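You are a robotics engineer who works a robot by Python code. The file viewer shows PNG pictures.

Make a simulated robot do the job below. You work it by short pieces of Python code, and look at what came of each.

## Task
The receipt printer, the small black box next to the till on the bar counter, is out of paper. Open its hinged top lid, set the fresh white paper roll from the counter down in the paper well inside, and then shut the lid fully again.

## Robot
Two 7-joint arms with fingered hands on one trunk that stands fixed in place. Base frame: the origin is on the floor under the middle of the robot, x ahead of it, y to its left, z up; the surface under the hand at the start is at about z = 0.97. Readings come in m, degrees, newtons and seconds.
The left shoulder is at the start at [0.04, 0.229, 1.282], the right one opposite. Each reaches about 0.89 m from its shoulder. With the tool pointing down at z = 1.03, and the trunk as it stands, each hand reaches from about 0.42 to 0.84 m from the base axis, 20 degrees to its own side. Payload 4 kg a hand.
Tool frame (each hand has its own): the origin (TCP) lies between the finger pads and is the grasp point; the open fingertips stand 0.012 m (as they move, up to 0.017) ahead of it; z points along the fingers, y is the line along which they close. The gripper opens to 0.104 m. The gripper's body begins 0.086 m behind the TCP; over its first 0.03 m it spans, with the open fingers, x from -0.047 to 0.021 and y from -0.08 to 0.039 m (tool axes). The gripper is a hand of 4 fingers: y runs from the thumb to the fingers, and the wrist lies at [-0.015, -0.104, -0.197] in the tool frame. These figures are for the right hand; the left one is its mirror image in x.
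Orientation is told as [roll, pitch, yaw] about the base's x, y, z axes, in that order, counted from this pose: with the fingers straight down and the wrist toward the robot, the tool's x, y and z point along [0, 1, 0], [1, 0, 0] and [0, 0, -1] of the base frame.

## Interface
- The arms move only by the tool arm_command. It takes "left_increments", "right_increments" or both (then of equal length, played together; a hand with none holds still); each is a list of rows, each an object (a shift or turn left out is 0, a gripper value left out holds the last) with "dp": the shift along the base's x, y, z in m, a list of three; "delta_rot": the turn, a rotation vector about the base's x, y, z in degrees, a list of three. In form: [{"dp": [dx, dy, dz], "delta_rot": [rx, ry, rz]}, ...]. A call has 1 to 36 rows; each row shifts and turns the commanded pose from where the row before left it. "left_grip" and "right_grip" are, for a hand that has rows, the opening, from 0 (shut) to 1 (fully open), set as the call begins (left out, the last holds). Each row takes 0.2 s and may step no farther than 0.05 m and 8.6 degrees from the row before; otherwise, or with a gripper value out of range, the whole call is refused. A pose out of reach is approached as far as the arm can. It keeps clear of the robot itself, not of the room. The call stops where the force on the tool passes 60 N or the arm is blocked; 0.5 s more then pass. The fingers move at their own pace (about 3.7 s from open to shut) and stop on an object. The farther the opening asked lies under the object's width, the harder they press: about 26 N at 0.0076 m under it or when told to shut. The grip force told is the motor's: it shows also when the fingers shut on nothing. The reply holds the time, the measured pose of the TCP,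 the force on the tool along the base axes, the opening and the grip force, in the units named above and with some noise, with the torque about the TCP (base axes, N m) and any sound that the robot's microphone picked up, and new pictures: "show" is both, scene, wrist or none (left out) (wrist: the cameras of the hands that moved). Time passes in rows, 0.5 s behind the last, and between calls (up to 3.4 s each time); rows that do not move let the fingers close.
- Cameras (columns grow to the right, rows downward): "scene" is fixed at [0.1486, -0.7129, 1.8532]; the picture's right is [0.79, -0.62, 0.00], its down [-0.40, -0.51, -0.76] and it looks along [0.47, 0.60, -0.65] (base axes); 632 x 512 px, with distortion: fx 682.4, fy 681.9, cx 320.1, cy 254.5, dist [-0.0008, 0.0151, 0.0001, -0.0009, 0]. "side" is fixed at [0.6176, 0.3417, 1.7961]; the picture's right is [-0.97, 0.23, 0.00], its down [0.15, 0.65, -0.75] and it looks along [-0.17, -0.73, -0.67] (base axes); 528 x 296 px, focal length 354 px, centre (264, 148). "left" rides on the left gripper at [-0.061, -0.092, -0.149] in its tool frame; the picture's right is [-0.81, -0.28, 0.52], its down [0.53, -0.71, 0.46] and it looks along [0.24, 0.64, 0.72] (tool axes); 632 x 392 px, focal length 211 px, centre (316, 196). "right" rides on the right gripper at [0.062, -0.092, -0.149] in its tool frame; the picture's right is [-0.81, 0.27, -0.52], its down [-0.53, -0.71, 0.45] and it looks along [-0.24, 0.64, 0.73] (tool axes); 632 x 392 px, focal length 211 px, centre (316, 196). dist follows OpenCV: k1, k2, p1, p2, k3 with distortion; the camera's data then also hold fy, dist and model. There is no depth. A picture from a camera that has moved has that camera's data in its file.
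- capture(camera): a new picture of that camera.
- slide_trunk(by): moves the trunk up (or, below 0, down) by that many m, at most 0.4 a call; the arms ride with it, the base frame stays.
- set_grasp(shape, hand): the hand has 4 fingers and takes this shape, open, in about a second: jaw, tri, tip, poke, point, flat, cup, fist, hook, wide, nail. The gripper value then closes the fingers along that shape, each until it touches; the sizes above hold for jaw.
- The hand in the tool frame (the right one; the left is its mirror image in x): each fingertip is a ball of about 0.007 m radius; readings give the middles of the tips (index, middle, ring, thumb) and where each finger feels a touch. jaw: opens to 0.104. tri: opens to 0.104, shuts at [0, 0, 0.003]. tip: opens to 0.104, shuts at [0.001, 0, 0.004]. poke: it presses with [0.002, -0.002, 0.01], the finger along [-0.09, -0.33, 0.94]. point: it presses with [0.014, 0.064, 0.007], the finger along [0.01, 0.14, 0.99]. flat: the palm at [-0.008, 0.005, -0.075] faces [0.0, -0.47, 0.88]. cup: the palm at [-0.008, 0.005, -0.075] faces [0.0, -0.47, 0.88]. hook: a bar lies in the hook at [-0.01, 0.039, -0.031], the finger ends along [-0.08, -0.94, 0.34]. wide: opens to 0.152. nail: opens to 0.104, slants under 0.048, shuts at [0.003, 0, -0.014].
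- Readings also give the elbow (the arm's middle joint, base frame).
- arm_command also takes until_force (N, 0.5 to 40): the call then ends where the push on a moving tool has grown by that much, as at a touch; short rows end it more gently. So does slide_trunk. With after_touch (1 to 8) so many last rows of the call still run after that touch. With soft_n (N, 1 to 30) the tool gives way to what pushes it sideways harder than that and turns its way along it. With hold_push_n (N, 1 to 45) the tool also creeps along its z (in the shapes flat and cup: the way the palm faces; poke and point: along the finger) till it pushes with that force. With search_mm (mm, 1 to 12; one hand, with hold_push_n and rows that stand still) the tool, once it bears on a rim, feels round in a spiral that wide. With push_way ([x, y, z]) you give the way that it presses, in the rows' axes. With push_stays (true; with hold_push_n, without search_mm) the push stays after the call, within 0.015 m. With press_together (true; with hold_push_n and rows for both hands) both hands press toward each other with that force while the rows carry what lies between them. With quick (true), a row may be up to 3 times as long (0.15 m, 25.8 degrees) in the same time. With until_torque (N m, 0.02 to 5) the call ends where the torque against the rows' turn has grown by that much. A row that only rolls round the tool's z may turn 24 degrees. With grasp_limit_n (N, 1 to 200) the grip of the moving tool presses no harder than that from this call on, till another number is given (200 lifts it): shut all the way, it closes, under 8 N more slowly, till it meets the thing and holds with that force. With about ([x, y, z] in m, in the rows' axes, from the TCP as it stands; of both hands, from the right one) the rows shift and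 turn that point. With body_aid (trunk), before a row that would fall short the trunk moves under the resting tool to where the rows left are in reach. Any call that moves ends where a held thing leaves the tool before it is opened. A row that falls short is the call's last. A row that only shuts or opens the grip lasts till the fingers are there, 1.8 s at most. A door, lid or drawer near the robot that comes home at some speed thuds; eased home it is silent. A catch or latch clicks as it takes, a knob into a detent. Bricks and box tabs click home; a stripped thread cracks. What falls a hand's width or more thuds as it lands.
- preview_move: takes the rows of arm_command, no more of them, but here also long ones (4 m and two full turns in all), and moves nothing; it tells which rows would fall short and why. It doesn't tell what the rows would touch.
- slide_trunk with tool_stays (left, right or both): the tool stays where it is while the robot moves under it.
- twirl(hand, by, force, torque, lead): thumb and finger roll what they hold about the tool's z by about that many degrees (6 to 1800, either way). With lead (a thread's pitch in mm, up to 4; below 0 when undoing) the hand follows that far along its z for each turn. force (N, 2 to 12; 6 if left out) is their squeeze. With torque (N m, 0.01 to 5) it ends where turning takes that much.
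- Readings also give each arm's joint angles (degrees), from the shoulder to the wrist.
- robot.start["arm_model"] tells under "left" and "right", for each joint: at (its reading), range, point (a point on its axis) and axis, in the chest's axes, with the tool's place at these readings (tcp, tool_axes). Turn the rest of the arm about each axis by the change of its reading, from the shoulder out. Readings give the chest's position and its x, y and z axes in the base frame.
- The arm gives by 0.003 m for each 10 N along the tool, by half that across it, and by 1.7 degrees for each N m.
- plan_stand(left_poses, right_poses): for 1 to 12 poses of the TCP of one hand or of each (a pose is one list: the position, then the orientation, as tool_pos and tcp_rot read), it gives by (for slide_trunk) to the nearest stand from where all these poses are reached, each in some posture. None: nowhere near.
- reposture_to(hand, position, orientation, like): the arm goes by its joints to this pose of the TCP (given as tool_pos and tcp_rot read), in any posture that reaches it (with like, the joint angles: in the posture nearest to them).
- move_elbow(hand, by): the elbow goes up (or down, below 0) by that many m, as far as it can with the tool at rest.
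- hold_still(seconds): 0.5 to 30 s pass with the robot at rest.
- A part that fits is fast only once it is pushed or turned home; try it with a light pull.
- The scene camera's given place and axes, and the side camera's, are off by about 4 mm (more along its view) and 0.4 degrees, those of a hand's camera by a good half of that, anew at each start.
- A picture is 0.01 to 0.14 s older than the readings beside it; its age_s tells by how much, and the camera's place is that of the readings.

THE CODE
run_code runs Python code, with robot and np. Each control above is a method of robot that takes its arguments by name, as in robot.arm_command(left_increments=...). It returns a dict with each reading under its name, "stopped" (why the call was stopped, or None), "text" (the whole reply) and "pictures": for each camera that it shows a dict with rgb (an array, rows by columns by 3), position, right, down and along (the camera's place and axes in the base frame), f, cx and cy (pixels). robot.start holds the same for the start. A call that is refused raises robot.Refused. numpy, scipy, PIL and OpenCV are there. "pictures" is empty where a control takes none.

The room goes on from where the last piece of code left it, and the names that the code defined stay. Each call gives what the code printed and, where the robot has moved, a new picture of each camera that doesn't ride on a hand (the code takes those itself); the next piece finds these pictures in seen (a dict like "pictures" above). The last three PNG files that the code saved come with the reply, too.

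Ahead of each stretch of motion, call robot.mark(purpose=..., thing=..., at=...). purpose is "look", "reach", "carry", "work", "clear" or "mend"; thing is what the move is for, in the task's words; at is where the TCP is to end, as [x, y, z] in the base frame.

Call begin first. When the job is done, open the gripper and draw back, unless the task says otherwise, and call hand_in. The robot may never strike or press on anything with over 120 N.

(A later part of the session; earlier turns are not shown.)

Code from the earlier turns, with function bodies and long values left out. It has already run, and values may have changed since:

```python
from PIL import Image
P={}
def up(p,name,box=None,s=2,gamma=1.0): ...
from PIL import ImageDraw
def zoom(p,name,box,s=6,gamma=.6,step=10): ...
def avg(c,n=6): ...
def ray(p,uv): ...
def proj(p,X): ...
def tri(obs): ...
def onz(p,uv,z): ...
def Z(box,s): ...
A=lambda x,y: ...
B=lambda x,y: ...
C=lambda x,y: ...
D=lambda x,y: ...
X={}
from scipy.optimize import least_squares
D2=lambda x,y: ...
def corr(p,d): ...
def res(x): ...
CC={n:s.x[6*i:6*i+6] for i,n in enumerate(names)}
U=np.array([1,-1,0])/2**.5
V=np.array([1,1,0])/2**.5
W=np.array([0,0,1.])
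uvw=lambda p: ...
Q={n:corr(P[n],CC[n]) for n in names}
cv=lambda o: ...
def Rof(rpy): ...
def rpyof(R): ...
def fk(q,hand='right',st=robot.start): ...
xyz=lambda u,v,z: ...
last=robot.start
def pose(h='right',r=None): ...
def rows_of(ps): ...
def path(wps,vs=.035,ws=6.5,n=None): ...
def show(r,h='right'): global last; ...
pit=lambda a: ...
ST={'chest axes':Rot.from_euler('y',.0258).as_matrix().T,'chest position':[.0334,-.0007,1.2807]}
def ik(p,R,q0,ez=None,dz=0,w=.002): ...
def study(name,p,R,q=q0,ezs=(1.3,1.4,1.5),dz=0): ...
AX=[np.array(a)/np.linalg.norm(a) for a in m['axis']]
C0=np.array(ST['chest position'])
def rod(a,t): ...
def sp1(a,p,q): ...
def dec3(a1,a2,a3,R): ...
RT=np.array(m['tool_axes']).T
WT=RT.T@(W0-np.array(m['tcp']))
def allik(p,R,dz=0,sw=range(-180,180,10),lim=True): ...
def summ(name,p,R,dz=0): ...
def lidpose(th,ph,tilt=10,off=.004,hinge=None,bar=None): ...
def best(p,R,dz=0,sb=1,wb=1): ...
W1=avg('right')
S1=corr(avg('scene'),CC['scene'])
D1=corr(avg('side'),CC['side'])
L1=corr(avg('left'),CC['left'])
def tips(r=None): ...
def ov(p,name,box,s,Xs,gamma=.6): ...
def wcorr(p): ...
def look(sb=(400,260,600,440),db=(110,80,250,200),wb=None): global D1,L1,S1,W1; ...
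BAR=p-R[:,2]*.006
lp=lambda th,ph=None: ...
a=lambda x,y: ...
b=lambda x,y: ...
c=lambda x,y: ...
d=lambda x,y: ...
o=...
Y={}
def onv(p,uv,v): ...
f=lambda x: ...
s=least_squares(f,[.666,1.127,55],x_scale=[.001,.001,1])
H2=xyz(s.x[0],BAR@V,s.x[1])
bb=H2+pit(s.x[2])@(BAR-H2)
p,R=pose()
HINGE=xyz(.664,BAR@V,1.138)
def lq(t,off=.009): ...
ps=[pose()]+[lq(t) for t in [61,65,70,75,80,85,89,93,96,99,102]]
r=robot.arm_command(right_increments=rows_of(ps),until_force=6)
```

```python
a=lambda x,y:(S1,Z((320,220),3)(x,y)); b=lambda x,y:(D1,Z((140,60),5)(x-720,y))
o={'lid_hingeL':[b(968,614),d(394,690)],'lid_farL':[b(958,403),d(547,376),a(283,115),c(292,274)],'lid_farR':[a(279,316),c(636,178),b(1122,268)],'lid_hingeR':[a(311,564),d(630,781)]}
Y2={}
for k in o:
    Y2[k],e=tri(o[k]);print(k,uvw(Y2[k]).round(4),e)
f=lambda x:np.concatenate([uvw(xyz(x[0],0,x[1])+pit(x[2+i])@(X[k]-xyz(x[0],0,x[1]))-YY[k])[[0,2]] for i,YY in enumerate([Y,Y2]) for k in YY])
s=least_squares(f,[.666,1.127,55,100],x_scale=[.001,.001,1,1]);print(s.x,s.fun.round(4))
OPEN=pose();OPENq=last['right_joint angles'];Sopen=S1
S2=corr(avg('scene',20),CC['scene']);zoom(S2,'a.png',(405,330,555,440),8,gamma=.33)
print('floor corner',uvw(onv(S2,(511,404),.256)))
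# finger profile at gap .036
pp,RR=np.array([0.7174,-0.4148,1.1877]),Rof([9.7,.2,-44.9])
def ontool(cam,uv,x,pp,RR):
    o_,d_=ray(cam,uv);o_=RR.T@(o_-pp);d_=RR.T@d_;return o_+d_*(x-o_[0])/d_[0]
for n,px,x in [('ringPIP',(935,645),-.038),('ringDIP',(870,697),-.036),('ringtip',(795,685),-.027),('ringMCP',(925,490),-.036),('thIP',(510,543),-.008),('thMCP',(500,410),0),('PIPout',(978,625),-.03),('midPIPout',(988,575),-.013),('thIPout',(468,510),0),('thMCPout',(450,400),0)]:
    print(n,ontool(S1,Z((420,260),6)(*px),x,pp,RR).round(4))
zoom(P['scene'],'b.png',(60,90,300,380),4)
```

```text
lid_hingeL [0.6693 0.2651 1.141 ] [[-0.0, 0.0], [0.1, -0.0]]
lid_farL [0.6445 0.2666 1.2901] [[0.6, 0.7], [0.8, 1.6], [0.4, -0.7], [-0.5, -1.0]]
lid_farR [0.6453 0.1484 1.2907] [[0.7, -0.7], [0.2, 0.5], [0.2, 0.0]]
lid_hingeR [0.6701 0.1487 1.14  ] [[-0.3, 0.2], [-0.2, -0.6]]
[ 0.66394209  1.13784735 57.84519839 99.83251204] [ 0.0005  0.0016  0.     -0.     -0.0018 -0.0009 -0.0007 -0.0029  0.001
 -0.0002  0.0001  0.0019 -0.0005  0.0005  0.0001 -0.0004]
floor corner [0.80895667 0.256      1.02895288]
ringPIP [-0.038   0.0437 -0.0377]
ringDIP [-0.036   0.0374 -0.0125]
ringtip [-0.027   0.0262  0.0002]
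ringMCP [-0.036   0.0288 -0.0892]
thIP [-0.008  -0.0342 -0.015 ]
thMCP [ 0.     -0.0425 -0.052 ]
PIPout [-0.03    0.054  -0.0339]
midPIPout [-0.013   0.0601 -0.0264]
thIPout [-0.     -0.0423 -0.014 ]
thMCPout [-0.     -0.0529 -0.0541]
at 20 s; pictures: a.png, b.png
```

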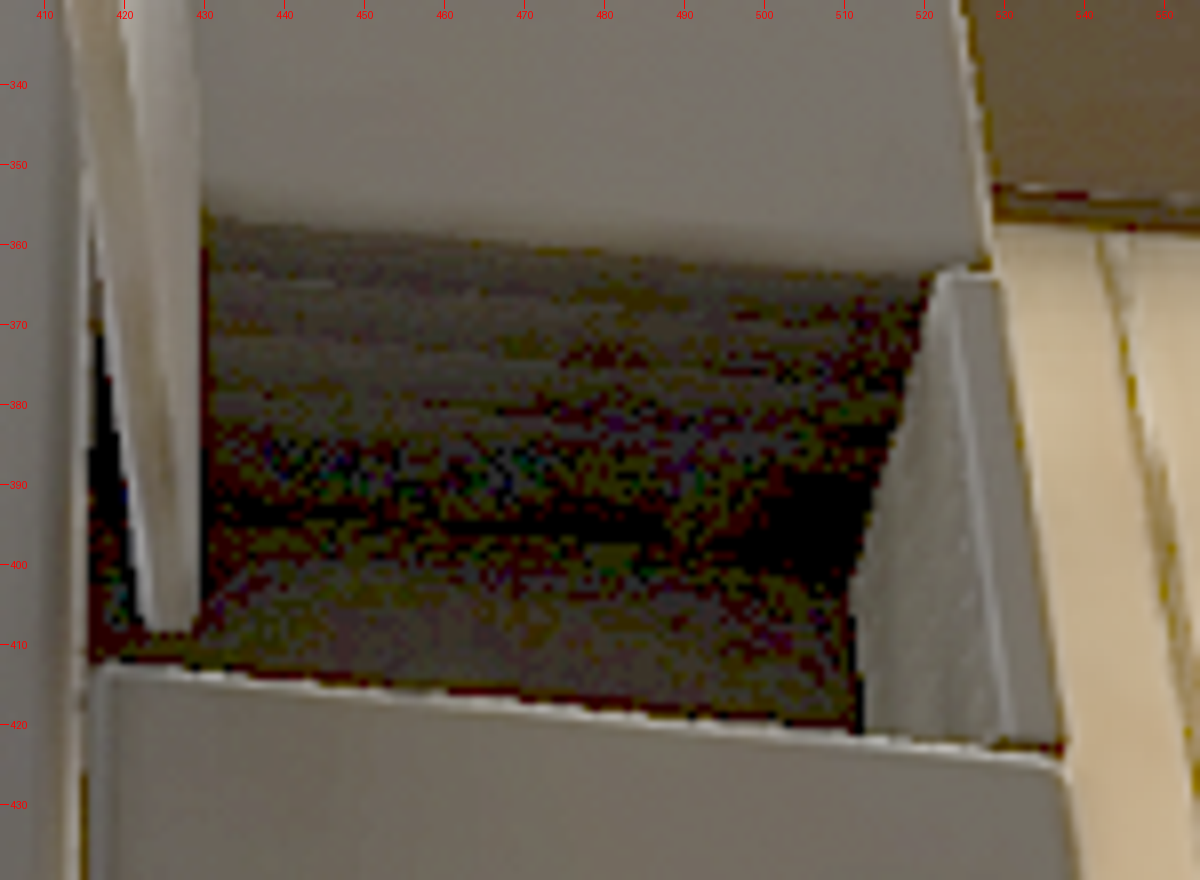

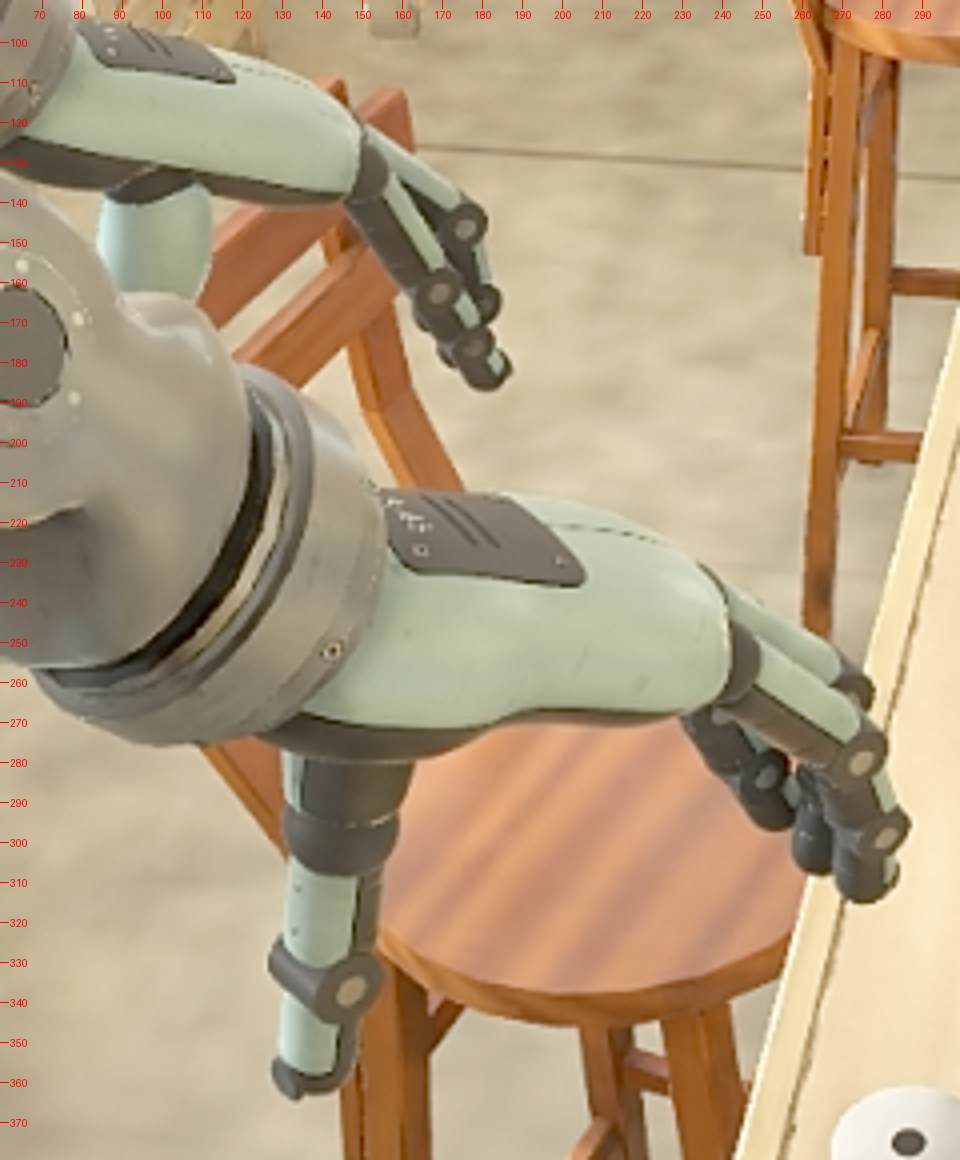

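```python
def caps(a,b,ra,rb,n=4): return [(np.array(a)*(1-t)+np.array(b)*t,ra*(1-t)+rb*t) for t in np.linspace(0,1,n)]
A7=RT.T@AX[6]; print('axis7 in tool',A7)
def handmodel(g):
    I=lambda a,b,c:np.interp(g,[0,.036,.104],[a,b,c]); S=[]
    F={'i':[(.006,I(.007,.025,.058),.004),(.007,I(.018,.031,.052),-.012),(.009,I(.031,.038,.046),-.033),(.012,.024,-.084)],
       'm':[(-.011,I(.007,.025,.059),.004),(-.011,I(.022,.039,.063),-.009),(-.010,I(.042,.051,.064),-.035),(-.009,.030,-.086)],
       'r':[(-.027,I(.008,.027,.060),0),(-.028,I(.022,.038,.063),-.013),(-.029,I(.038,.045,.058),-.038),(-.030,.027,-.087)],
       't':[(0,-I(.008,.026,.060),.003),(0,-I(.020,.034,.056),-.015),(0,-I(.036,.041,.047),-.052),(0,-.03,-.095)]}
    for k,J in F.items():
        rr=[.0075,.009,.010,.012] if k!='t' else [.008,.011,.013,.018]
        for i in range(3): S+=[(k,)+c for c in caps(J[i],J[i+1],rr[i],rr[i+1])]
    S+=[('t',np.array([0,-.038,-.075]),.018)]
    for x in(-.028,.004): S+=[('palm',)+c for c in caps((x,.015,-.093),(x,-.03,-.118),.017,.02)]
    S+=[('flange',WT+A7*t,.036) for t in(.04,.06,.078)]
    S+=[('cam',np.array([.065,-.099,-.157]),.02)]+[('cam',)+c for c in caps((.05,-.095,-.155),(.015,-.07,-.16),.008,.008,3)]
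    return S
def armmodel(q,dz=0):
    st=dict(ST);st['chest position']=C0+[0,0,dz]
    p,R,js=fk(q,st=st);e,w=js[3],js[5];d5=(w-js[4]);d5/=np.linalg.norm(d5);a6=np.cross(d5,R@A7);a6/=np.linalg.norm(a6)
    S=[('wr',w+a6*t,.037) for t in(-.025,0,.025)]+[('neck',w-d5*.05,.028),('bulge',w-d5*.105,.052),('bulge',w-d5*.125,.056),('bulge',w-d5*.145,.052),('fore',w-d5*.21,.03),('elbow',e,.065)]
    return S
def draw(cam,S,name,s=2):
    im=Image.fromarray(cam['rgb']);im=im.resize((im.width*s,im.height*s),Image.BICUBIC);dd=ImageDraw.Draw(im)
    for k,c_,r_ in S:
        u,v=(proj(cam,c_)+.5)*s;rp=r_*cam['f']/((c_-cam['position'])@cam['along'])*s;dd.ellipse([u-rp,v-rp,u+rp,v+rp],outline=(255,0,0))
    im.save(name)
p,R=pose();S=[(k,p+R@c_,r_) for k,c_,r_ in handmodel(0)]+armmodel(last['right_joint angles'])
print(fk(last['right_joint angles'],st=ST)[0],p)
draw(S1,S,'a.png');draw(D1,S,'b.png',3)
p,R=pose(r=robot.start);S=[(k,p+R@c_,r_) for k,c_,r_ in handmodel(.104)]+armmodel(robot.start['right_joint angles'])
draw(Q['scene'],S,'c.png')
```

```text
axis7 in tool [-5.07583235e-05  6.01793833e-01  7.98693130e-01]
[ 0.6013413  -0.29416387  1.26168971] [ 0.6033 -0.2945  1.262 ]
at 20 s; pictures: a.png, b.png, c.png
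```

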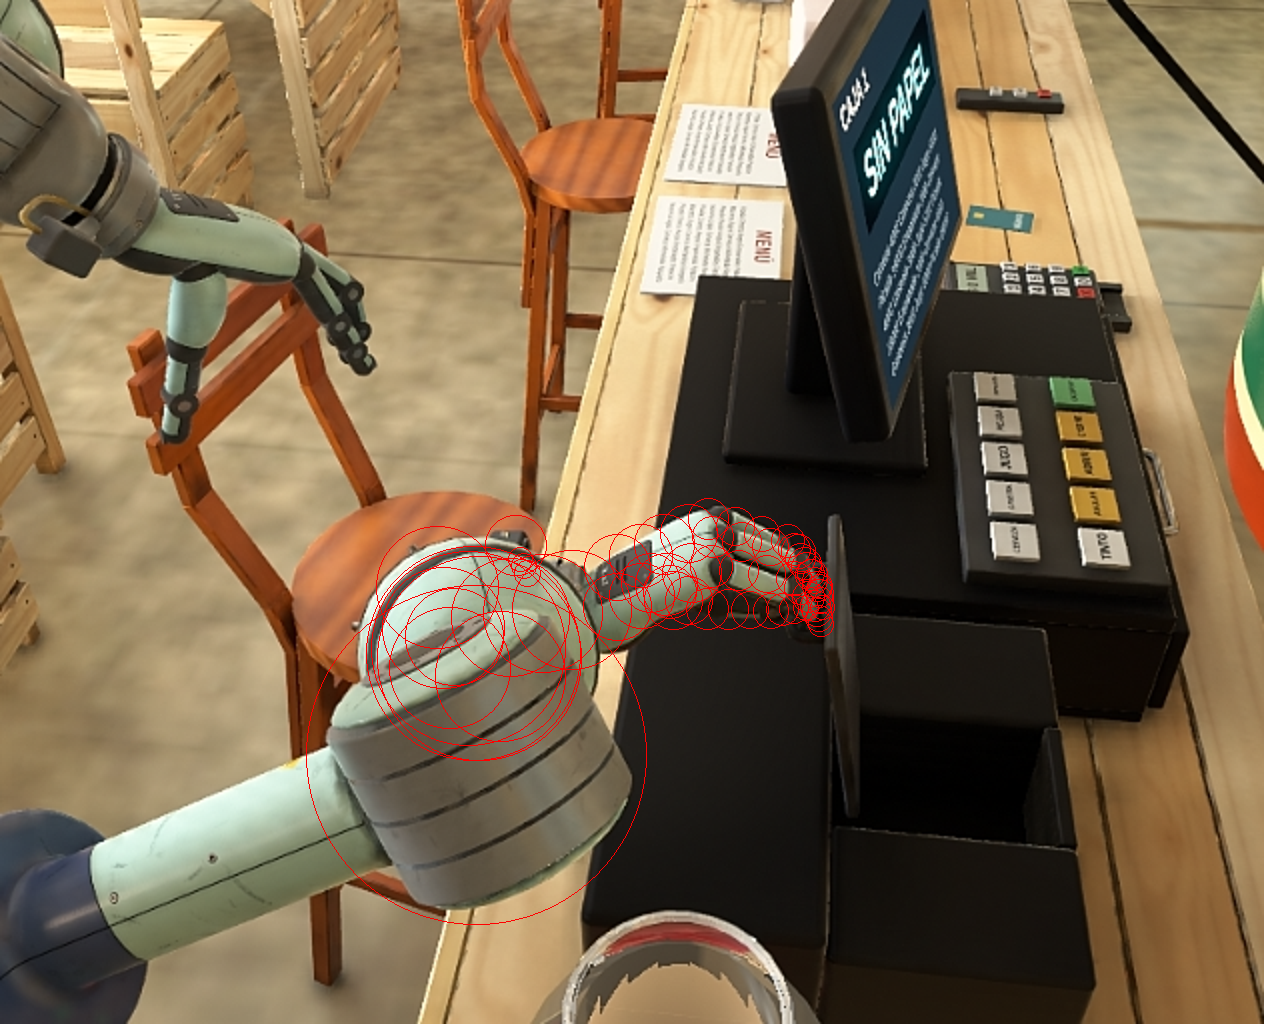

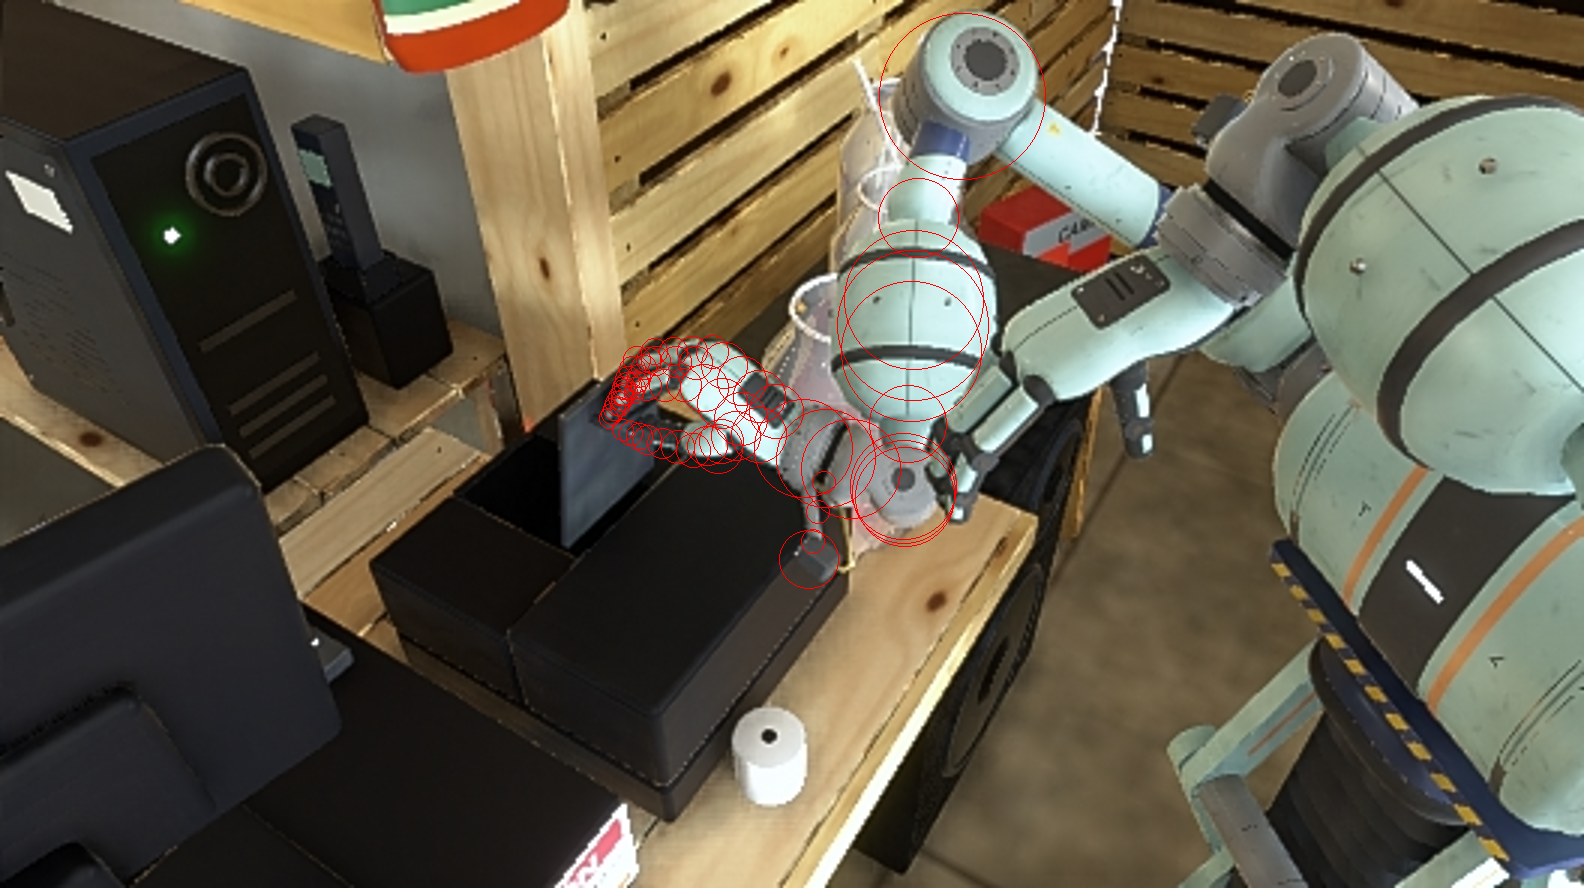

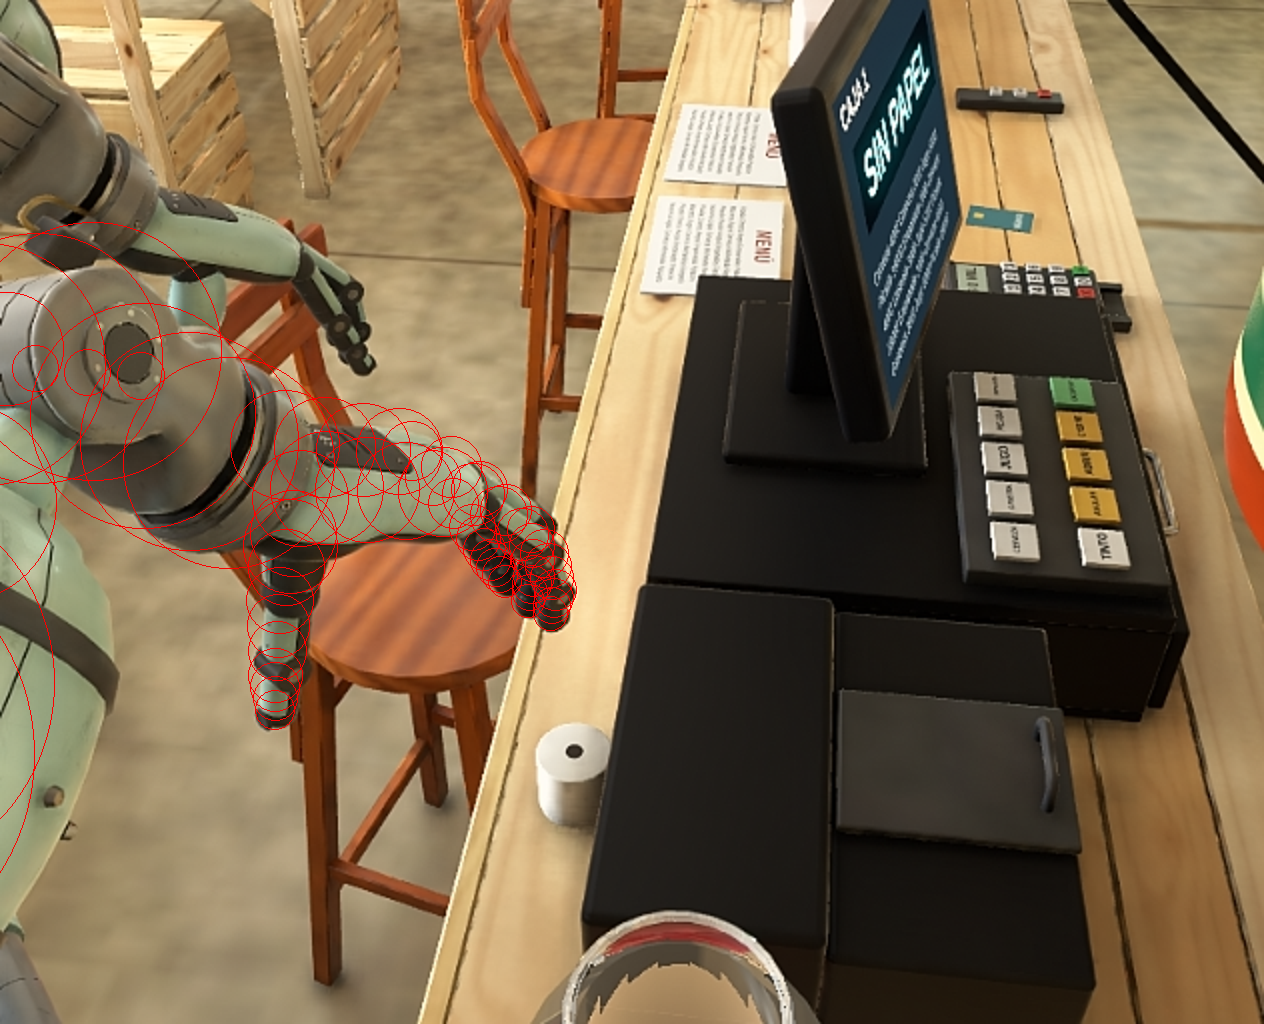

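```python
MU=np.array([U,V,W])
def sdbox(Pt,lo,hi):
    lo=np.array(lo);hi=np.array(hi);q=np.abs(Pt-(lo+hi)/2)-(hi-lo)/2
    return np.linalg.norm(np.maximum(q,0),axis=1)+np.minimum(q.max(1),0)
def sdcyl(Pt,c,r,z0,z1):
    q=np.c_[np.linalg.norm(Pt[:,:2]-c,axis=1)-r,np.abs(Pt[:,2]-(z0+z1)/2)-(z1-z0)/2]
    return np.linalg.norm(np.maximum(q,0),axis=1)+np.minimum(q.max(1),0)
def env(Cs,th=100):
    Pt=Cs@MU.T; Pl=((Cs-HINGE)@pit(th)+HINGE)@MU.T
    return {'Lbody':sdbox(Pt,[.66,.256,.97],[.818,.353,1.12]),'Rbody':sdbox(Pt,[.66,.058,.97],[.818,.155,1.12]),'far':sdbox(Pt,[.808,.155,.97],[.818,.256,1.12]),
     'block':sdbox(Pt,[.512,.058,.97],[.659,.353,1.134]),'lid':sdbox(Pl,[.665,.146,1.122],[.819,.266,1.131]),'handle':sdbox(Pl,[.796,.172,1.13],[.805,.24,1.156]),
     'till':sdbox(Pt,[.50,.37,.97],[.95,.82,1.10]),'mon':sdbox(Pt,[.55,.48,1.1],[.70,.9,1.48]),'counter':sdbox(Pt,[.37,-.2,0],[1.05,2,.975]),
     'jar':np.minimum(sdcyl(Pt,[.58,-.051],.09,.97,1.17),sdcyl(Pt,[.58,-.051],.06,.97,1.232)),'bottle':sdcyl(Pt,[.908,.087],.105,1.455,2.2)}
def armmodel(q,dz=0):
    st=dict(ST);st['chest position']=C0+[0,0,dz]
    p,R,js=fk(q,st=st);e,w=js[3],js[5];d5=(w-js[4]);d5/=np.linalg.norm(d5);a6=np.cross(d5,R@A7);a6/=np.linalg.norm(a6)
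    return [('wr',w+a6*t,.037) for t in(-.025,0,.025)]+[('neck',w-d5*.05,.028),('bulge',w-d5*.105,.056),('bulge',w-d5*.125,.062),('bulge',w-d5*.145,.056),('fore',w-d5*.21,.03),('elbow',e,.065)]
def arr(S): return [s[0] for s in S],np.array([s[1] for s in S]),np.array([s[2] for s in S])
def clear(n,Cs,rs,th=100,skip=()):
    E=env(Cs,th);b=min(((np.min(E[k]-rs),k,n[np.argmin(E[k]-rs)]) for k in E if k not in skip));return round(float(b[0]),4),b[1],b[2]
HM=arr(handmodel(.066))
def hclear(p,R,H=None,**k): H=H or HM;return clear(H[0],p+H[1]@R.T,H[2],**k)
def aclear(p,R,dz=0,wb=1,**k):
    g=[x for x in allik(p,R,dz,sw=range(0,80,5)) if x[1][1]>90 and (x[1][5]>0)==wb]
    if not g: return None
    b=max(g,key=lambda x:x[2]);return clear(*arr(armmodel(b[1],dz)),**k),b[1].round().tolist()
out=[]
for yaw in (-45,-30,-15,0,15,45,60,75,90):
  for pt in (0,8,15,22):
    for rl in (-10,0,10,20):
        R=Rof([rl,pt,yaw]); zt=(R@[0,-.037,.003])[2]; z=1.088-.009-zt
        cand=[(hclear(xyz(u,v,z),R),u,v) for u in np.arange(.715,.77,.005) for v in np.arange(.185,.23,.005)]
        b=max(cand);out.append((b[0],yaw,pt,rl,round(b[1],3),round(b[2],3),round(z,3)))
for o_ in sorted(out,reverse=True)[:45]:
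    print(o_[0],[float(x) for x in o_[1:]],aclear(xyz(*o_[4:]),Rof([o_[3],o_[2],o_[1]])))
```

```text
(0.0086, 'lid', 't') [-45.0, 22.0, -10.0, 0.72, 0.21, 1.068] None
(0.0085, 'lid', 't') [-45.0, 22.0, 0.0, 0.72, 0.225, 1.068] None
(0.0081, 'far', 'm') [-45.0, 22.0, 10.0, 0.725, 0.23, 1.068] ((-0.0146, 'lid', 'wr'), [-63.0, 144.0, 38.0, 67.0, -66.0, 54.0, -110.0])
(0.0076, 'far', 'r') [-15.0, 22.0, 20.0, 0.715, 0.215, 1.068] ((0.0195, 'lid', 'wr'), [-61.0, 141.0, 30.0, 67.0, -38.0, 45.0, -156.0])
(0.0076, 'Rbody', 'palm') [-30.0, 22.0, 20.0, 0.72, 0.22, 1.068] ((-0.0009, 'lid', 'wr'), [-59.0, 141.0, 29.0, 72.0, -49.0, 41.0, -132.0])
(0.0062, 'far', 'm') [-30.0, 22.0, 10.0, 0.725, 0.22, 1.068] ((0.0004, 'lid', 'wr'), [-62.0, 144.0, 32.0, 66.0, -55.0, 50.0, -132.0])
(0.0051, 'Rbody', 'palm') [-45.0, 22.0, 20.0, 0.725, 0.23, 1.068] ((-0.0207, 'lid', 'wr'), [-60.0, 139.0, 35.0, 74.0, -66.0, 44.0, -104.0])
(0.0039, 'far', 'r') [0.0, 22.0, 20.0, 0.715, 0.205, 1.068] None
(0.0017, 'lid', 'cam') [-15.0, 22.0, 10.0, 0.725, 0.215, 1.068] ((0.0159, 'lid', 'bulge'), [-63.0, 144.0, 33.0, 62.0, -47.0, 51.0, -154.0])
(0.0009, 'lid', 'cam') [-30.0, 22.0, 0.0, 0.73, 0.215, 1.068] None
(0.0009, 'Rbody', 't') [15.0, 22.0, 20.0, 0.715, 0.2, 1.068] None
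(0.0007, 'far', 'r') [0.0, 15.0, 20.0, 0.725, 0.21, 1.072] ((0.0417, 'lid', 'wr'), [-58.0, 147.0, 15.0, 64.0, -8.0, 41.0, 168.0])
(-0.0003, 'far', 'm') [-45.0, 15.0, 10.0, 0.735, 0.23, 1.072] ((-0.0317, 'lid', 'wr'), [-62.0, 143.0, 38.0, 72.0, -77.0, 51.0, -102.0])
(-0.0004, 'Lbody', 'i') [-30.0, 22.0, -10.0, 0.73, 0.21, 1.068] None
(-0.0006, 'lid', 'cam') [-30.0, 15.0, 20.0, 0.73, 0.23, 1.072] ((-0.0171, 'lid', 'wr'), [-58.0, 141.0, 29.0, 75.0, -59.0, 35.0, -124.0])
(-0.0009, 'far', 'm') [-45.0, 15.0, 0.0, 0.735, 0.23, 1.072] None
(-0.0009, 'Rbody', 't') [-15.0, 0.0, 20.0, 0.72, 0.2, 1.082] ((0.0248, 'lid', 'wr'), [-50.0, 131.0, 24.0, 90.0, -79.0, 20.0, -125.0])
(-0.0012, 'lid', 'cam') [0.0, 22.0, 10.0, 0.725, 0.205, 1.068] None
(-0.0012, 'far', 'r') [-15.0, 15.0, 20.0, 0.73, 0.22, 1.072] ((0.0124, 'lid', 'wr'), [-59.0, 140.0, 29.0, 70.0, -41.0, 37.0, -155.0])
(-0.0012, 'far', 'm') [-45.0, 15.0, -10.0, 0.735, 0.225, 1.072] None
(-0.0014, 'Lbody', 'i') [-30.0, 15.0, -10.0, 0.735, 0.215, 1.072] None
(-0.0019, 'lid', 'cam') [0.0, 15.0, -10.0, 0.74, 0.2, 1.072] ((-0.0234, 'lid', 'wr'), [-62.0, 143.0, 38.0, 71.0, -74.0, 50.0, -159.0])
(-0.0021, 'Rbody', 't') [15.0, 8.0, 20.0, 0.735, 0.205, 1.077] ((0.0513, 'jar', 'bulge'), [-62.0, 143.0, 20.0, 59.0, -3.0, 46.0, 147.0])
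(-0.0022, 'Lbody', 'm') [15.0, 22.0, 10.0, 0.73, 0.2, 1.068] None
(-0.0023, 'lid', 'cam') [0.0, 22.0, -10.0, 0.725, 0.19, 1.068] ((-0.019, 'lid', 'wr'), [-63.0, 144.0, 39.0, 68.0, -69.0, 57.0, -163.0])
(-0.0023, 'Rbody', 't') [15.0, 15.0, 20.0, 0.725, 0.2, 1.072] ((0.0507, 'lid', 'bulge'), [-63.0, 145.0, 22.0, 55.0, -9.0, 53.0, 154.0])
(-0.0025, 'lid', 'cam') [15.0, 15.0, 10.0, 0.735, 0.2, 1.072] ((0.0388, 'lid', 'bulge'), [-62.0, 144.0, 27.0, 59.0, -26.0, 49.0, 160.0])
(-0.0025, 'Lbody', 'm') [15.0, 0.0, 20.0, 0.735, 0.21, 1.082] ((0.0382, 'jar', 'bulge'), [-59.0, 138.0, 22.0, 66.0, -1.0, 37.0, 140.0])
(-0.0026, 'lid', 'cam') [15.0, 8.0, 0.0, 0.725, 0.2, 1.077] ((-0.0091, 'lid', 'wr'), [-52.0, 145.0, 17.0, 76.0, -34.0, 30.0, 166.0])
(-0.0026, 'lid', 'cam') [0.0, 0.0, 10.0, 0.73, 0.215, 1.082] ((-0.0066, 'lid', 'wr'), [-55.0, 134.0, 30.0, 82.0, -62.0, 25.0, -158.0])
(-0.0029, 'lid', 'flange') [-45.0, 15.0, 20.0, 0.735, 0.23, 1.072] ((-0.0367, 'lid', 'wr'), [-59.0, 139.0, 34.0, 79.0, -78.0, 40.0, -95.0])
(-0.0032, 'lid', 'cam') [-15.0, 22.0, -10.0, 0.715, 0.2, 1.068] ((-0.0289, 'lid', 'wr'), [-64.0, 146.0, 40.0, 67.0, -72.0, 61.0, -145.0])
(-0.0032, 'Rbody', 't') [15.0, 15.0, -10.0, 0.74, 0.195, 1.072] None
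(-0.0035, 'Rbody', 't') [15.0, 0.0, 10.0, 0.715, 0.205, 1.082] ((0.0149, 'lid', 'wr'), [-53.0, 136.0, 23.0, 80.0, -28.0, 26.0, 159.0])
(-0.0036, 'lid', 'cam') [15.0, 0.0, 0.0, 0.74, 0.205, 1.082] ((-0.0017, 'lid', 'wr'), [-52.0, 140.0, 20.0, 79.0, -38.0, 23.0, 166.0])
(-0.0039, 'lid', 'cam') [0.0, 8.0, 0.0, 0.735, 0.21, 1.077] ((-0.0225, 'lid', 'wr'), [-58.0, 139.0, 34.0, 76.0, -69.0, 39.0, -156.0])
(-0.004, 'Lbody', 'r') [90.0, 22.0, -10.0, 0.77, 0.19, 1.068] None
(-0.0042, 'lid', 'cam') [0.0, 15.0, 0.0, 0.72, 0.205, 1.072] ((-0.0181, 'lid', 'wr'), [-60.0, 141.0, 36.0, 73.0, -64.0, 46.0, -160.0])
(-0.0042, 'Rbody', 't') [15.0, 15.0, 0.0, 0.715, 0.195, 1.072] ((-0.0065, 'lid', 'wr'), [-54.0, 147.0, 19.0, 73.0, -36.0, 39.0, 169.0])
(-0.0042, 'Lbody', 'r') [90.0, 8.0, -10.0, 0.77, 0.195, 1.077] None
(-0.0043, 'lid', 'cam') [-15.0, 15.0, 0.0, 0.715, 0.215, 1.072] ((-0.035, 'lid', 'wr'), [-60.0, 142.0, 37.0, 74.0, -72.0, 49.0, -138.0])
(-0.0043, 'far', 'r') [0.0, 8.0, 20.0, 0.735, 0.215, 1.077] ((0.0374, 'lid', 'wr'), [-57.0, 143.0, 18.0, 68.0, -11.0, 33.0, 167.0])
(-0.0044, 'lid', 'cam') [-15.0, 0.0, 10.0, 0.74, 0.21, 1.082] ((-0.0113, 'lid', 'wr'), [-54.0, 135.0, 30.0, 85.0, -86.0, 29.0, -123.0])
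(-0.0047, 'lid', 'cam') [-15.0, 8.0, 0.0, 0.735, 0.22, 1.077] ((-0.0383, 'lid', 'wr'), [-59.0, 141.0, 36.0, 76.0, -80.0, 44.0, -132.0])
(-0.0047, 'lid', 'cam') [-30.0, 15.0, 10.0, 0.735, 0.23, 1.072] ((-0.0167, 'lid', 'wr'), [-62.0, 142.0, 37.0, 70.0, -69.0, 47.0, -123.0])
at 20 s; pictures: none, as the robot has not moved
```

```python
RO=np.array([-.003,0,0])
def rollclear(p,R):
    c_=uvw(p+R@RO);return min(c_[0]-.03-.68,.808-c_[0]-.03,c_[1]-.03-.155,.256-c_[1]-.03)
out=[]
for yaw in (-32,-26,-20,-14,-8):
  for pt in (0,6,12,18):
    for rl in (15,20,25,30):
        R=Rof([rl,pt,yaw]); zt=max((R@[0,-.037,.003])[2],(R@[.006,.037,.004])[2]); z=1.088-.009-zt
        cand=[(hclear(xyz(u,v,z),R),u,v) for u in np.arange(.713,.745,.003) for v in np.arange(.194,.222,.003) if rollclear(xyz(u,v,z),R)>.005]
        b=max(cand);out.append((b[0],yaw,pt,rl,round(b[1],3),round(b[2],3),round(z,3)))
for o_ in sorted(out,reverse=True)[:32]:
    print(o_[0],[float(x) for x in o_[1:]],aclear(xyz(*o_[4:]),Rof([o_[3],o_[2],o_[1]])))
HM2=arr(handmodel(.08))
for yaw in (-150,-135,-120,-105,-90):
  for pt in(0,10):
    R=Rof([22,pt,yaw]);p=X['rolltop']+[0,0,-.01]-R@RO
    print(yaw,pt,hclear(p,R,HM2),aclear(p,R),aclear(p+[0,0,.2],R))
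```

```text
(0.0058, 'far', 'r') [-20.0, 18.0, 25.0, 0.722, 0.218, 1.07] ((0.0127, 'lid', 'wr'), [-58.0, 138.0, 28.0, 72.0, -39.0, 35.0, -149.0])
(0.0054, 'lid', 'cam') [-14.0, 18.0, 25.0, 0.716, 0.215, 1.07] ((0.0196, 'lid', 'wr'), [-59.0, 138.0, 28.0, 71.0, -34.0, 38.0, -159.0])
(0.0053, 'far', 'r') [-8.0, 18.0, 25.0, 0.716, 0.215, 1.07] ((0.0299, 'lid', 'wr'), [-63.0, 136.0, 34.0, 67.0, -35.0, 43.0, -165.0])
(0.0051, 'Rbody', 'palm') [-26.0, 18.0, 25.0, 0.725, 0.221, 1.07] ((0.0025, 'lid', 'wr'), [-58.0, 138.0, 27.0, 74.0, -45.0, 34.0, -137.0])
(0.0048, 'Rbody', 'palm') [-14.0, 18.0, 30.0, 0.716, 0.218, 1.07] ((0.0295, 'lid', 'wr'), [-60.0, 137.0, 27.0, 71.0, -27.0, 36.0, -163.0])
(0.0045, 'lid', 'cam') [-26.0, 18.0, 20.0, 0.725, 0.221, 1.07] ((-0.0037, 'lid', 'wr'), [-58.0, 140.0, 29.0, 73.0, -50.0, 37.0, -135.0])
(0.004, 'lid', 'cam') [-32.0, 18.0, 20.0, 0.725, 0.221, 1.07] ((-0.0144, 'lid', 'wr'), [-57.0, 140.0, 28.0, 75.0, -56.0, 37.0, -124.0])
(0.0038, 'lid', 'cam') [-8.0, 12.0, 30.0, 0.719, 0.215, 1.074] ((0.0411, 'jar', 'bulge'), [-55.0, 144.0, 11.0, 72.0, 6.0, 31.0, 167.0])
(0.0038, 'lid', 'cam') [-14.0, 18.0, 20.0, 0.722, 0.218, 1.07] ((0.0154, 'lid', 'wr'), [-60.0, 140.0, 29.0, 68.0, -39.0, 40.0, -157.0])
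(0.0038, 'far', 'r') [-20.0, 18.0, 20.0, 0.725, 0.221, 1.07] ((0.0073, 'lid', 'wr'), [-59.0, 140.0, 29.0, 70.0, -44.0, 39.0, -146.0])
(0.0031, 'lid', 'cam') [-32.0, 18.0, 15.0, 0.728, 0.221, 1.07] ((-0.013, 'lid', 'wr'), [-60.0, 140.0, 35.0, 73.0, -64.0, 44.0, -122.0])
(0.0029, 'far', 'r') [-8.0, 18.0, 20.0, 0.722, 0.215, 1.07] ((0.0266, 'lid', 'wr'), [-61.0, 140.0, 30.0, 66.0, -34.0, 43.0, -167.0])
(0.0028, 'far', 'r') [-8.0, 18.0, 30.0, 0.716, 0.215, 1.07] ((0.0285, 'jar', 'bulge'), [-63.0, 135.0, 34.0, 67.0, -29.0, 42.0, -169.0])
(0.0027, 'far', 'r') [-14.0, 12.0, 30.0, 0.725, 0.218, 1.074] ((0.023, 'jar', 'bulge'), [-59.0, 133.0, 31.0, 74.0, -35.0, 30.0, -160.0])
(0.0022, 'lid', 'cam') [-20.0, 12.0, 30.0, 0.728, 0.221, 1.074] ((0.0164, 'lid', 'wr'), [-56.0, 136.0, 25.0, 77.0, -36.0, 25.0, -152.0])
(0.0021, 'lid', 'cam') [-26.0, 18.0, 15.0, 0.728, 0.221, 1.07] ((-0.0039, 'lid', 'wr'), [-59.0, 142.0, 30.0, 71.0, -54.0, 42.0, -134.0])
(0.0017, 'Rbody', 'palm') [-20.0, 18.0, 30.0, 0.722, 0.221, 1.07] ((0.0225, 'lid', 'wr'), [-57.0, 140.0, 22.0, 73.0, -24.0, 31.0, -158.0])
(0.0016, 'lid', 'cam') [-20.0, 18.0, 15.0, 0.728, 0.221, 1.07] ((0.0051, 'lid', 'wr'), [-60.0, 142.0, 31.0, 68.0, -49.0, 42.0, -145.0])
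(0.0014, 'lid', 'cam') [-8.0, 12.0, 25.0, 0.725, 0.218, 1.074] ((0.0262, 'lid', 'wr'), [-61.0, 135.0, 33.0, 71.0, -36.0, 36.0, -167.0])
(0.0013, 'Rbody', 'palm') [-32.0, 18.0, 25.0, 0.728, 0.221, 1.07] ((-0.0063, 'lid', 'wr'), [-57.0, 138.0, 27.0, 76.0, -52.0, 32.0, -125.0])
(0.0006, 'lid', 'cam') [-26.0, 12.0, 30.0, 0.731, 0.221, 1.074] ((0.0076, 'lid', 'wr'), [-55.0, 136.0, 24.0, 80.0, -47.0, 23.0, -136.0])
(0.0001, 'lid', 'cam') [-14.0, 12.0, 25.0, 0.728, 0.221, 1.074] ((0.016, 'lid', 'wr'), [-58.0, 137.0, 27.0, 73.0, -35.0, 31.0, -159.0])
(-0.0, 'far', 'r') [-14.0, 18.0, 15.0, 0.728, 0.218, 1.07] ((0.0144, 'lid', 'wr'), [-61.0, 142.0, 31.0, 66.0, -44.0, 43.0, -155.0])
(-0.0006, 'lid', 'cam') [-20.0, 12.0, 25.0, 0.731, 0.221, 1.074] ((0.0061, 'lid', 'wr'), [-57.0, 137.0, 26.0, 76.0, -44.0, 28.0, -146.0])
(-0.0007, 'Rbody', 't') [-26.0, 0.0, 25.0, 0.722, 0.2, 1.08] ((0.0203, 'jar', 'bulge'), [-49.0, 130.0, 23.0, 94.0, -103.0, 20.0, -91.0])
(-0.0008, 'lid', 'cam') [-8.0, 18.0, 15.0, 0.725, 0.215, 1.07] ((0.0205, 'lid', 'wr'), [-62.0, 142.0, 31.0, 65.0, -40.0, 45.0, -164.0])
(-0.0013, 'lid', 'cam') [-20.0, 0.0, 25.0, 0.719, 0.206, 1.08] ((0.0194, 'jar', 'bulge'), [-50.0, 130.0, 24.0, 92.0, -88.0, 17.0, -111.0])
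(-0.0015, 'lid', 'cam') [-8.0, 0.0, 20.0, 0.716, 0.206, 1.081] ((0.0191, 'lid', 'wr'), [-51.0, 131.0, 26.0, 87.0, -61.0, 19.0, -149.0])
(-0.0015, 'Rbody', 't') [-14.0, 0.0, 20.0, 0.719, 0.2, 1.081] ((0.025, 'lid', 'wr'), [-50.0, 131.0, 24.0, 90.0, -77.0, 19.0, -128.0])
(-0.0016, 'far', 'm') [-26.0, 12.0, 25.0, 0.734, 0.221, 1.074] ((-0.0029, 'lid', 'wr'), [-56.0, 137.0, 26.0, 78.0, -53.0, 27.0, -132.0])
(-0.0019, 'Rbody', 'r') [-32.0, 12.0, 30.0, 0.734, 0.221, 1.074] ((0.0016, 'lid', 'wr'), [-54.0, 136.0, 24.0, 82.0, -60.0, 22.0, -118.0])
(-0.0021, 'lid', 't') [-26.0, 0.0, 30.0, 0.719, 0.212, 1.079] ((0.0113, 'jar', 'bulge'), [-50.0, 130.0, 24.0, 94.0, -105.0, 15.0, -87.0])
-150 0 (0.0172, 'block', 't') None None
-150 10 (0.0173, 'block', 't') None None
-135 0 (0.024, 'block', 'i') None None
-135 10 (0.0212, 'counter', 'r') None None
-120 0 (0.0124, 'block', 'i') None None
-120 10 (0.0126, 'block', 'i') None None
-105 0 (0.0022, 'block', 'i') None None
-105 10 (0.0026, 'block', 'i') None None
-90 0 (-0.0059, 'block', 'i') None None
-90 10 (-0.0053, 'block', 'i') None None
at 20 s; pictures: none, as the robot has not moved
```

```python
def alist(name,p,R,dz=0,sb=0,wb=1,sw=range(-20,90,10),**k):
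    print(name,'hand',hclear(p,R,**k),'wrist',(p+R@WT).round(3))
    for x in allik(p,R,dz,sw=sw):
        if (x[1][1]>90)==sb and (x[1][5]>0)==wb: print('    ',x[0],x[1].round(),round(x[2]),x[3].round(2),clear(*arr(armmodel(x[1],dz))))
for yaw in(-135,-120):
    R=Rof([22,12,yaw]);p=X['rolltop']+[0,0,-.014]-R@RO
    alist(f'pick{yaw}',p,R);alist('above',p+[0,0,.2],R)
R=Rof([22,18,-14])
alist('place',xyz(.72,.215,1.075),R);alist('over',xyz(.735,.21,1.20),R)
alist('lidopen',*OPEN)
zoom(Q['side'],'b.png',(230,0,400,130),7,gamma=1);zoom(Q['right'],'c.png',(220,230,460,392),5,gamma=1)
```

```text
pick-135 hand (0.017, 'counter', 'r') wrist [ 0.509 -0.036  1.213]
     10 [  92.   20. -103.   94.  -93.  109.   37.] 6 [ 0.39 -0.32  1.28] (0.0159, 'jar', 'elbow')
     20 [  99.   18. -112.   94.  -87.  102.   37.] 13 [ 0.39 -0.31  1.32] (0.0487, 'jar', 'elbow')
     30 [ 105.   15. -121.   94.  -81.   94.   36.] 21 [ 0.39 -0.29  1.35] (0.0854, 'jar', 'elbow')
     40 [ 111.   11. -130.   94.  -74.   87.   35.] 17 [ 0.38 -0.27  1.38] (0.0953, 'block', 'wr')
     50 [ 116.    6. -138.   94.  -67.   80.   32.] 9 [ 0.38 -0.25  1.41] (0.0954, 'block', 'wr')
     60 [ 121.    1. -145.   94.  -60.   73.   29.] 2 [ 0.37 -0.22  1.43] (0.0956, 'block', 'wr')
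above hand (0.0733, 'block', 'i') wrist [ 0.509 -0.036  1.413]
     30 [ 123.   17. -112.   90.  -68.  111.   27.] 4 [ 0.35 -0.31  1.45] (0.1599, 'mon', 'wr')
     40 [ 129.   14. -121.   90.  -62.  104.   24.] 11 [ 0.33 -0.29  1.48] (0.1605, 'mon', 'wr')
     50 [ 135.   10. -130.   90.  -56.   98.   20.] 17 [ 0.32 -0.27  1.51] (0.1614, 'mon', 'wr')
     60 [ 140.    6. -138.   90.  -49.   92.   16.] 9 [ 0.3  -0.24  1.53] (0.1625, 'mon', 'wr')
     70 [ 144.    0. -146.   90.  -42.   87.   11.] 1 [ 0.28 -0.21  1.54] (0.1639, 'mon', 'wr')
pick-120 hand (0.0144, 'block', 'i') wrist [ 0.482 -0.043  1.213]
     10 [  92.   23. -103.  100. -100.  108.   26.] 7 [ 0.39 -0.34  1.28] (0.0054, 'jar', 'elbow')
     20 [ 100.   21. -113.  100.  -94.  100.   27.] 15 [ 0.39 -0.33  1.32] (0.0429, 'jar', 'elbow')
     30 [ 107.   17. -122.  100.  -88.   92.   28.] 23 [ 0.38 -0.31  1.36] (0.0831, 'jar', 'elbow')
     40 [ 113.   13. -130.  100.  -82.   84.   27.] 17 [ 0.38 -0.29  1.39] (0.1092, 'block', 'wr')
     50 [ 118.    8. -138.  100.  -76.   76.   25.] 9 [ 0.37 -0.26  1.42] (0.1092, 'block', 'wr')
     60 [ 123.    2. -145.  100.  -69.   69.   23.] 2 [ 0.36 -0.23  1.44] (0.1092, 'block', 'wr')
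above hand (0.07, 'block', 'i') wrist [ 0.482 -0.043  1.413]
     20 [ 118.   22. -103.   97.  -79.  115.   18.] 0 [ 0.35 -0.33  1.42] (0.1356, 'jar', 'elbow')
     30 [ 125.   20. -112.   97.  -73.  107.   16.] 8 [ 0.34 -0.32  1.46] (0.1728, 'jar', 'elbow')
     40 [ 132.   17. -121.   97.  -68.  100.   13.] 15 [ 0.32 -0.3   1.49] (0.187, 'mon', 'wr')
     50 [ 138.   13. -130.   97.  -62.   93.   10.] 17 [ 0.3  -0.28  1.52] (0.1877, 'mon', 'wr')
     60 [ 143.    8. -138.   97.  -55.   86.    6.] 9 [ 0.28 -0.26  1.54] (0.1887, 'mon', 'wr')
     70 [ 148.    2. -145.   97.  -49.   80.    1.] 2 [ 0.27 -0.23  1.56] (0.19, 'mon', 'wr')
place hand (0.0057, 'lid', 'cam') wrist [ 0.597 -0.432  1.276]
     -20 [  73.   51.  -60.   70. -100.   75. -142.] 30 [ 0.29 -0.48  1.22] (-0.0323, 'jar', 'elbow')
     -10 [  81.   53.  -75.   70.  -92.   69. -141.] 31 [ 0.29 -0.49  1.25] (-0.0228, 'jar', 'elbow')
     0 [  91.   54.  -91.   70.  -84.   63. -141.] 31 [ 0.29 -0.49  1.28] (-0.0034, 'jar', 'elbow')
     10 [ 100.   53. -106.   70.  -76.   57. -142.] 30 [ 0.29 -0.49  1.31] (0.0106, 'jar', 'bulge')
     20 [ 108.   51. -121.   70.  -66.   51. -145.] 26 [ 0.29 -0.48  1.34] (0.0155, 'lid', 'wr')
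     30 [ 114.   47. -134.   70.  -55.   46. -149.] 13 [ 0.29 -0.47  1.36] (0.0161, 'lid', 'wr')
     40 [ 119.   43. -146.   70.  -43.   42. -154.] 1 [ 0.3  -0.45  1.38] (0.0173, 'lid', 'wr')
over hand (0.0242, 'lid', 't') wrist [ 0.604 -0.446  1.401]
     -20 [  92.   49.  -69.   61.  -93.   84. -144.] 28 [ 0.3  -0.47  1.3 ] (0.0028, 'jar', 'elbow')
     -10 [  99.   50.  -83.   61.  -84.   79. -144.] 28 [ 0.3  -0.47  1.32] (0.027, 'jar', 'elbow')
     0 [ 107.   50.  -97.   61.  -76.   73. -145.] 27 [ 0.29 -0.47  1.35] (0.0332, 'bottle', 'wr')
     10 [ 114.   49. -112.   61.  -67.   69. -147.] 25 [ 0.29 -0.47  1.37] (0.0337, 'bottle', 'wr')
     20 [ 120.   46. -125.   61.  -57.   64. -150.] 22 [ 0.29 -0.46  1.39] (0.0345, 'bottle', 'wr')
     30 [ 126.   43. -137.   61.  -47.   60. -154.] 10 [ 0.29 -0.45  1.41] (0.0356, 'bottle', 'wr')
lidopen hand (-0.0037, 'lid', 'i') wrist [ 0.415 -0.173  1.26 ]
     -20 [  64.   45.  -62.  124.  153.  106. -106.] 9 [ 0.3  -0.45  1.17] (-0.0614, 'jar', 'elbow')
     -10 [ 75.  48. -76. 124. 160. 110. -97.] 4 [ 0.3  -0.47  1.22] (-0.0493, 'jar', 'elbow')
     40 [ 129.   34. -140.  124. -161.  110.  -49.] 3 [ 0.3  -0.41  1.45] (0.0961, 'jar', 'bulge')
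at 20 s; pictures: b.png, c.png
```

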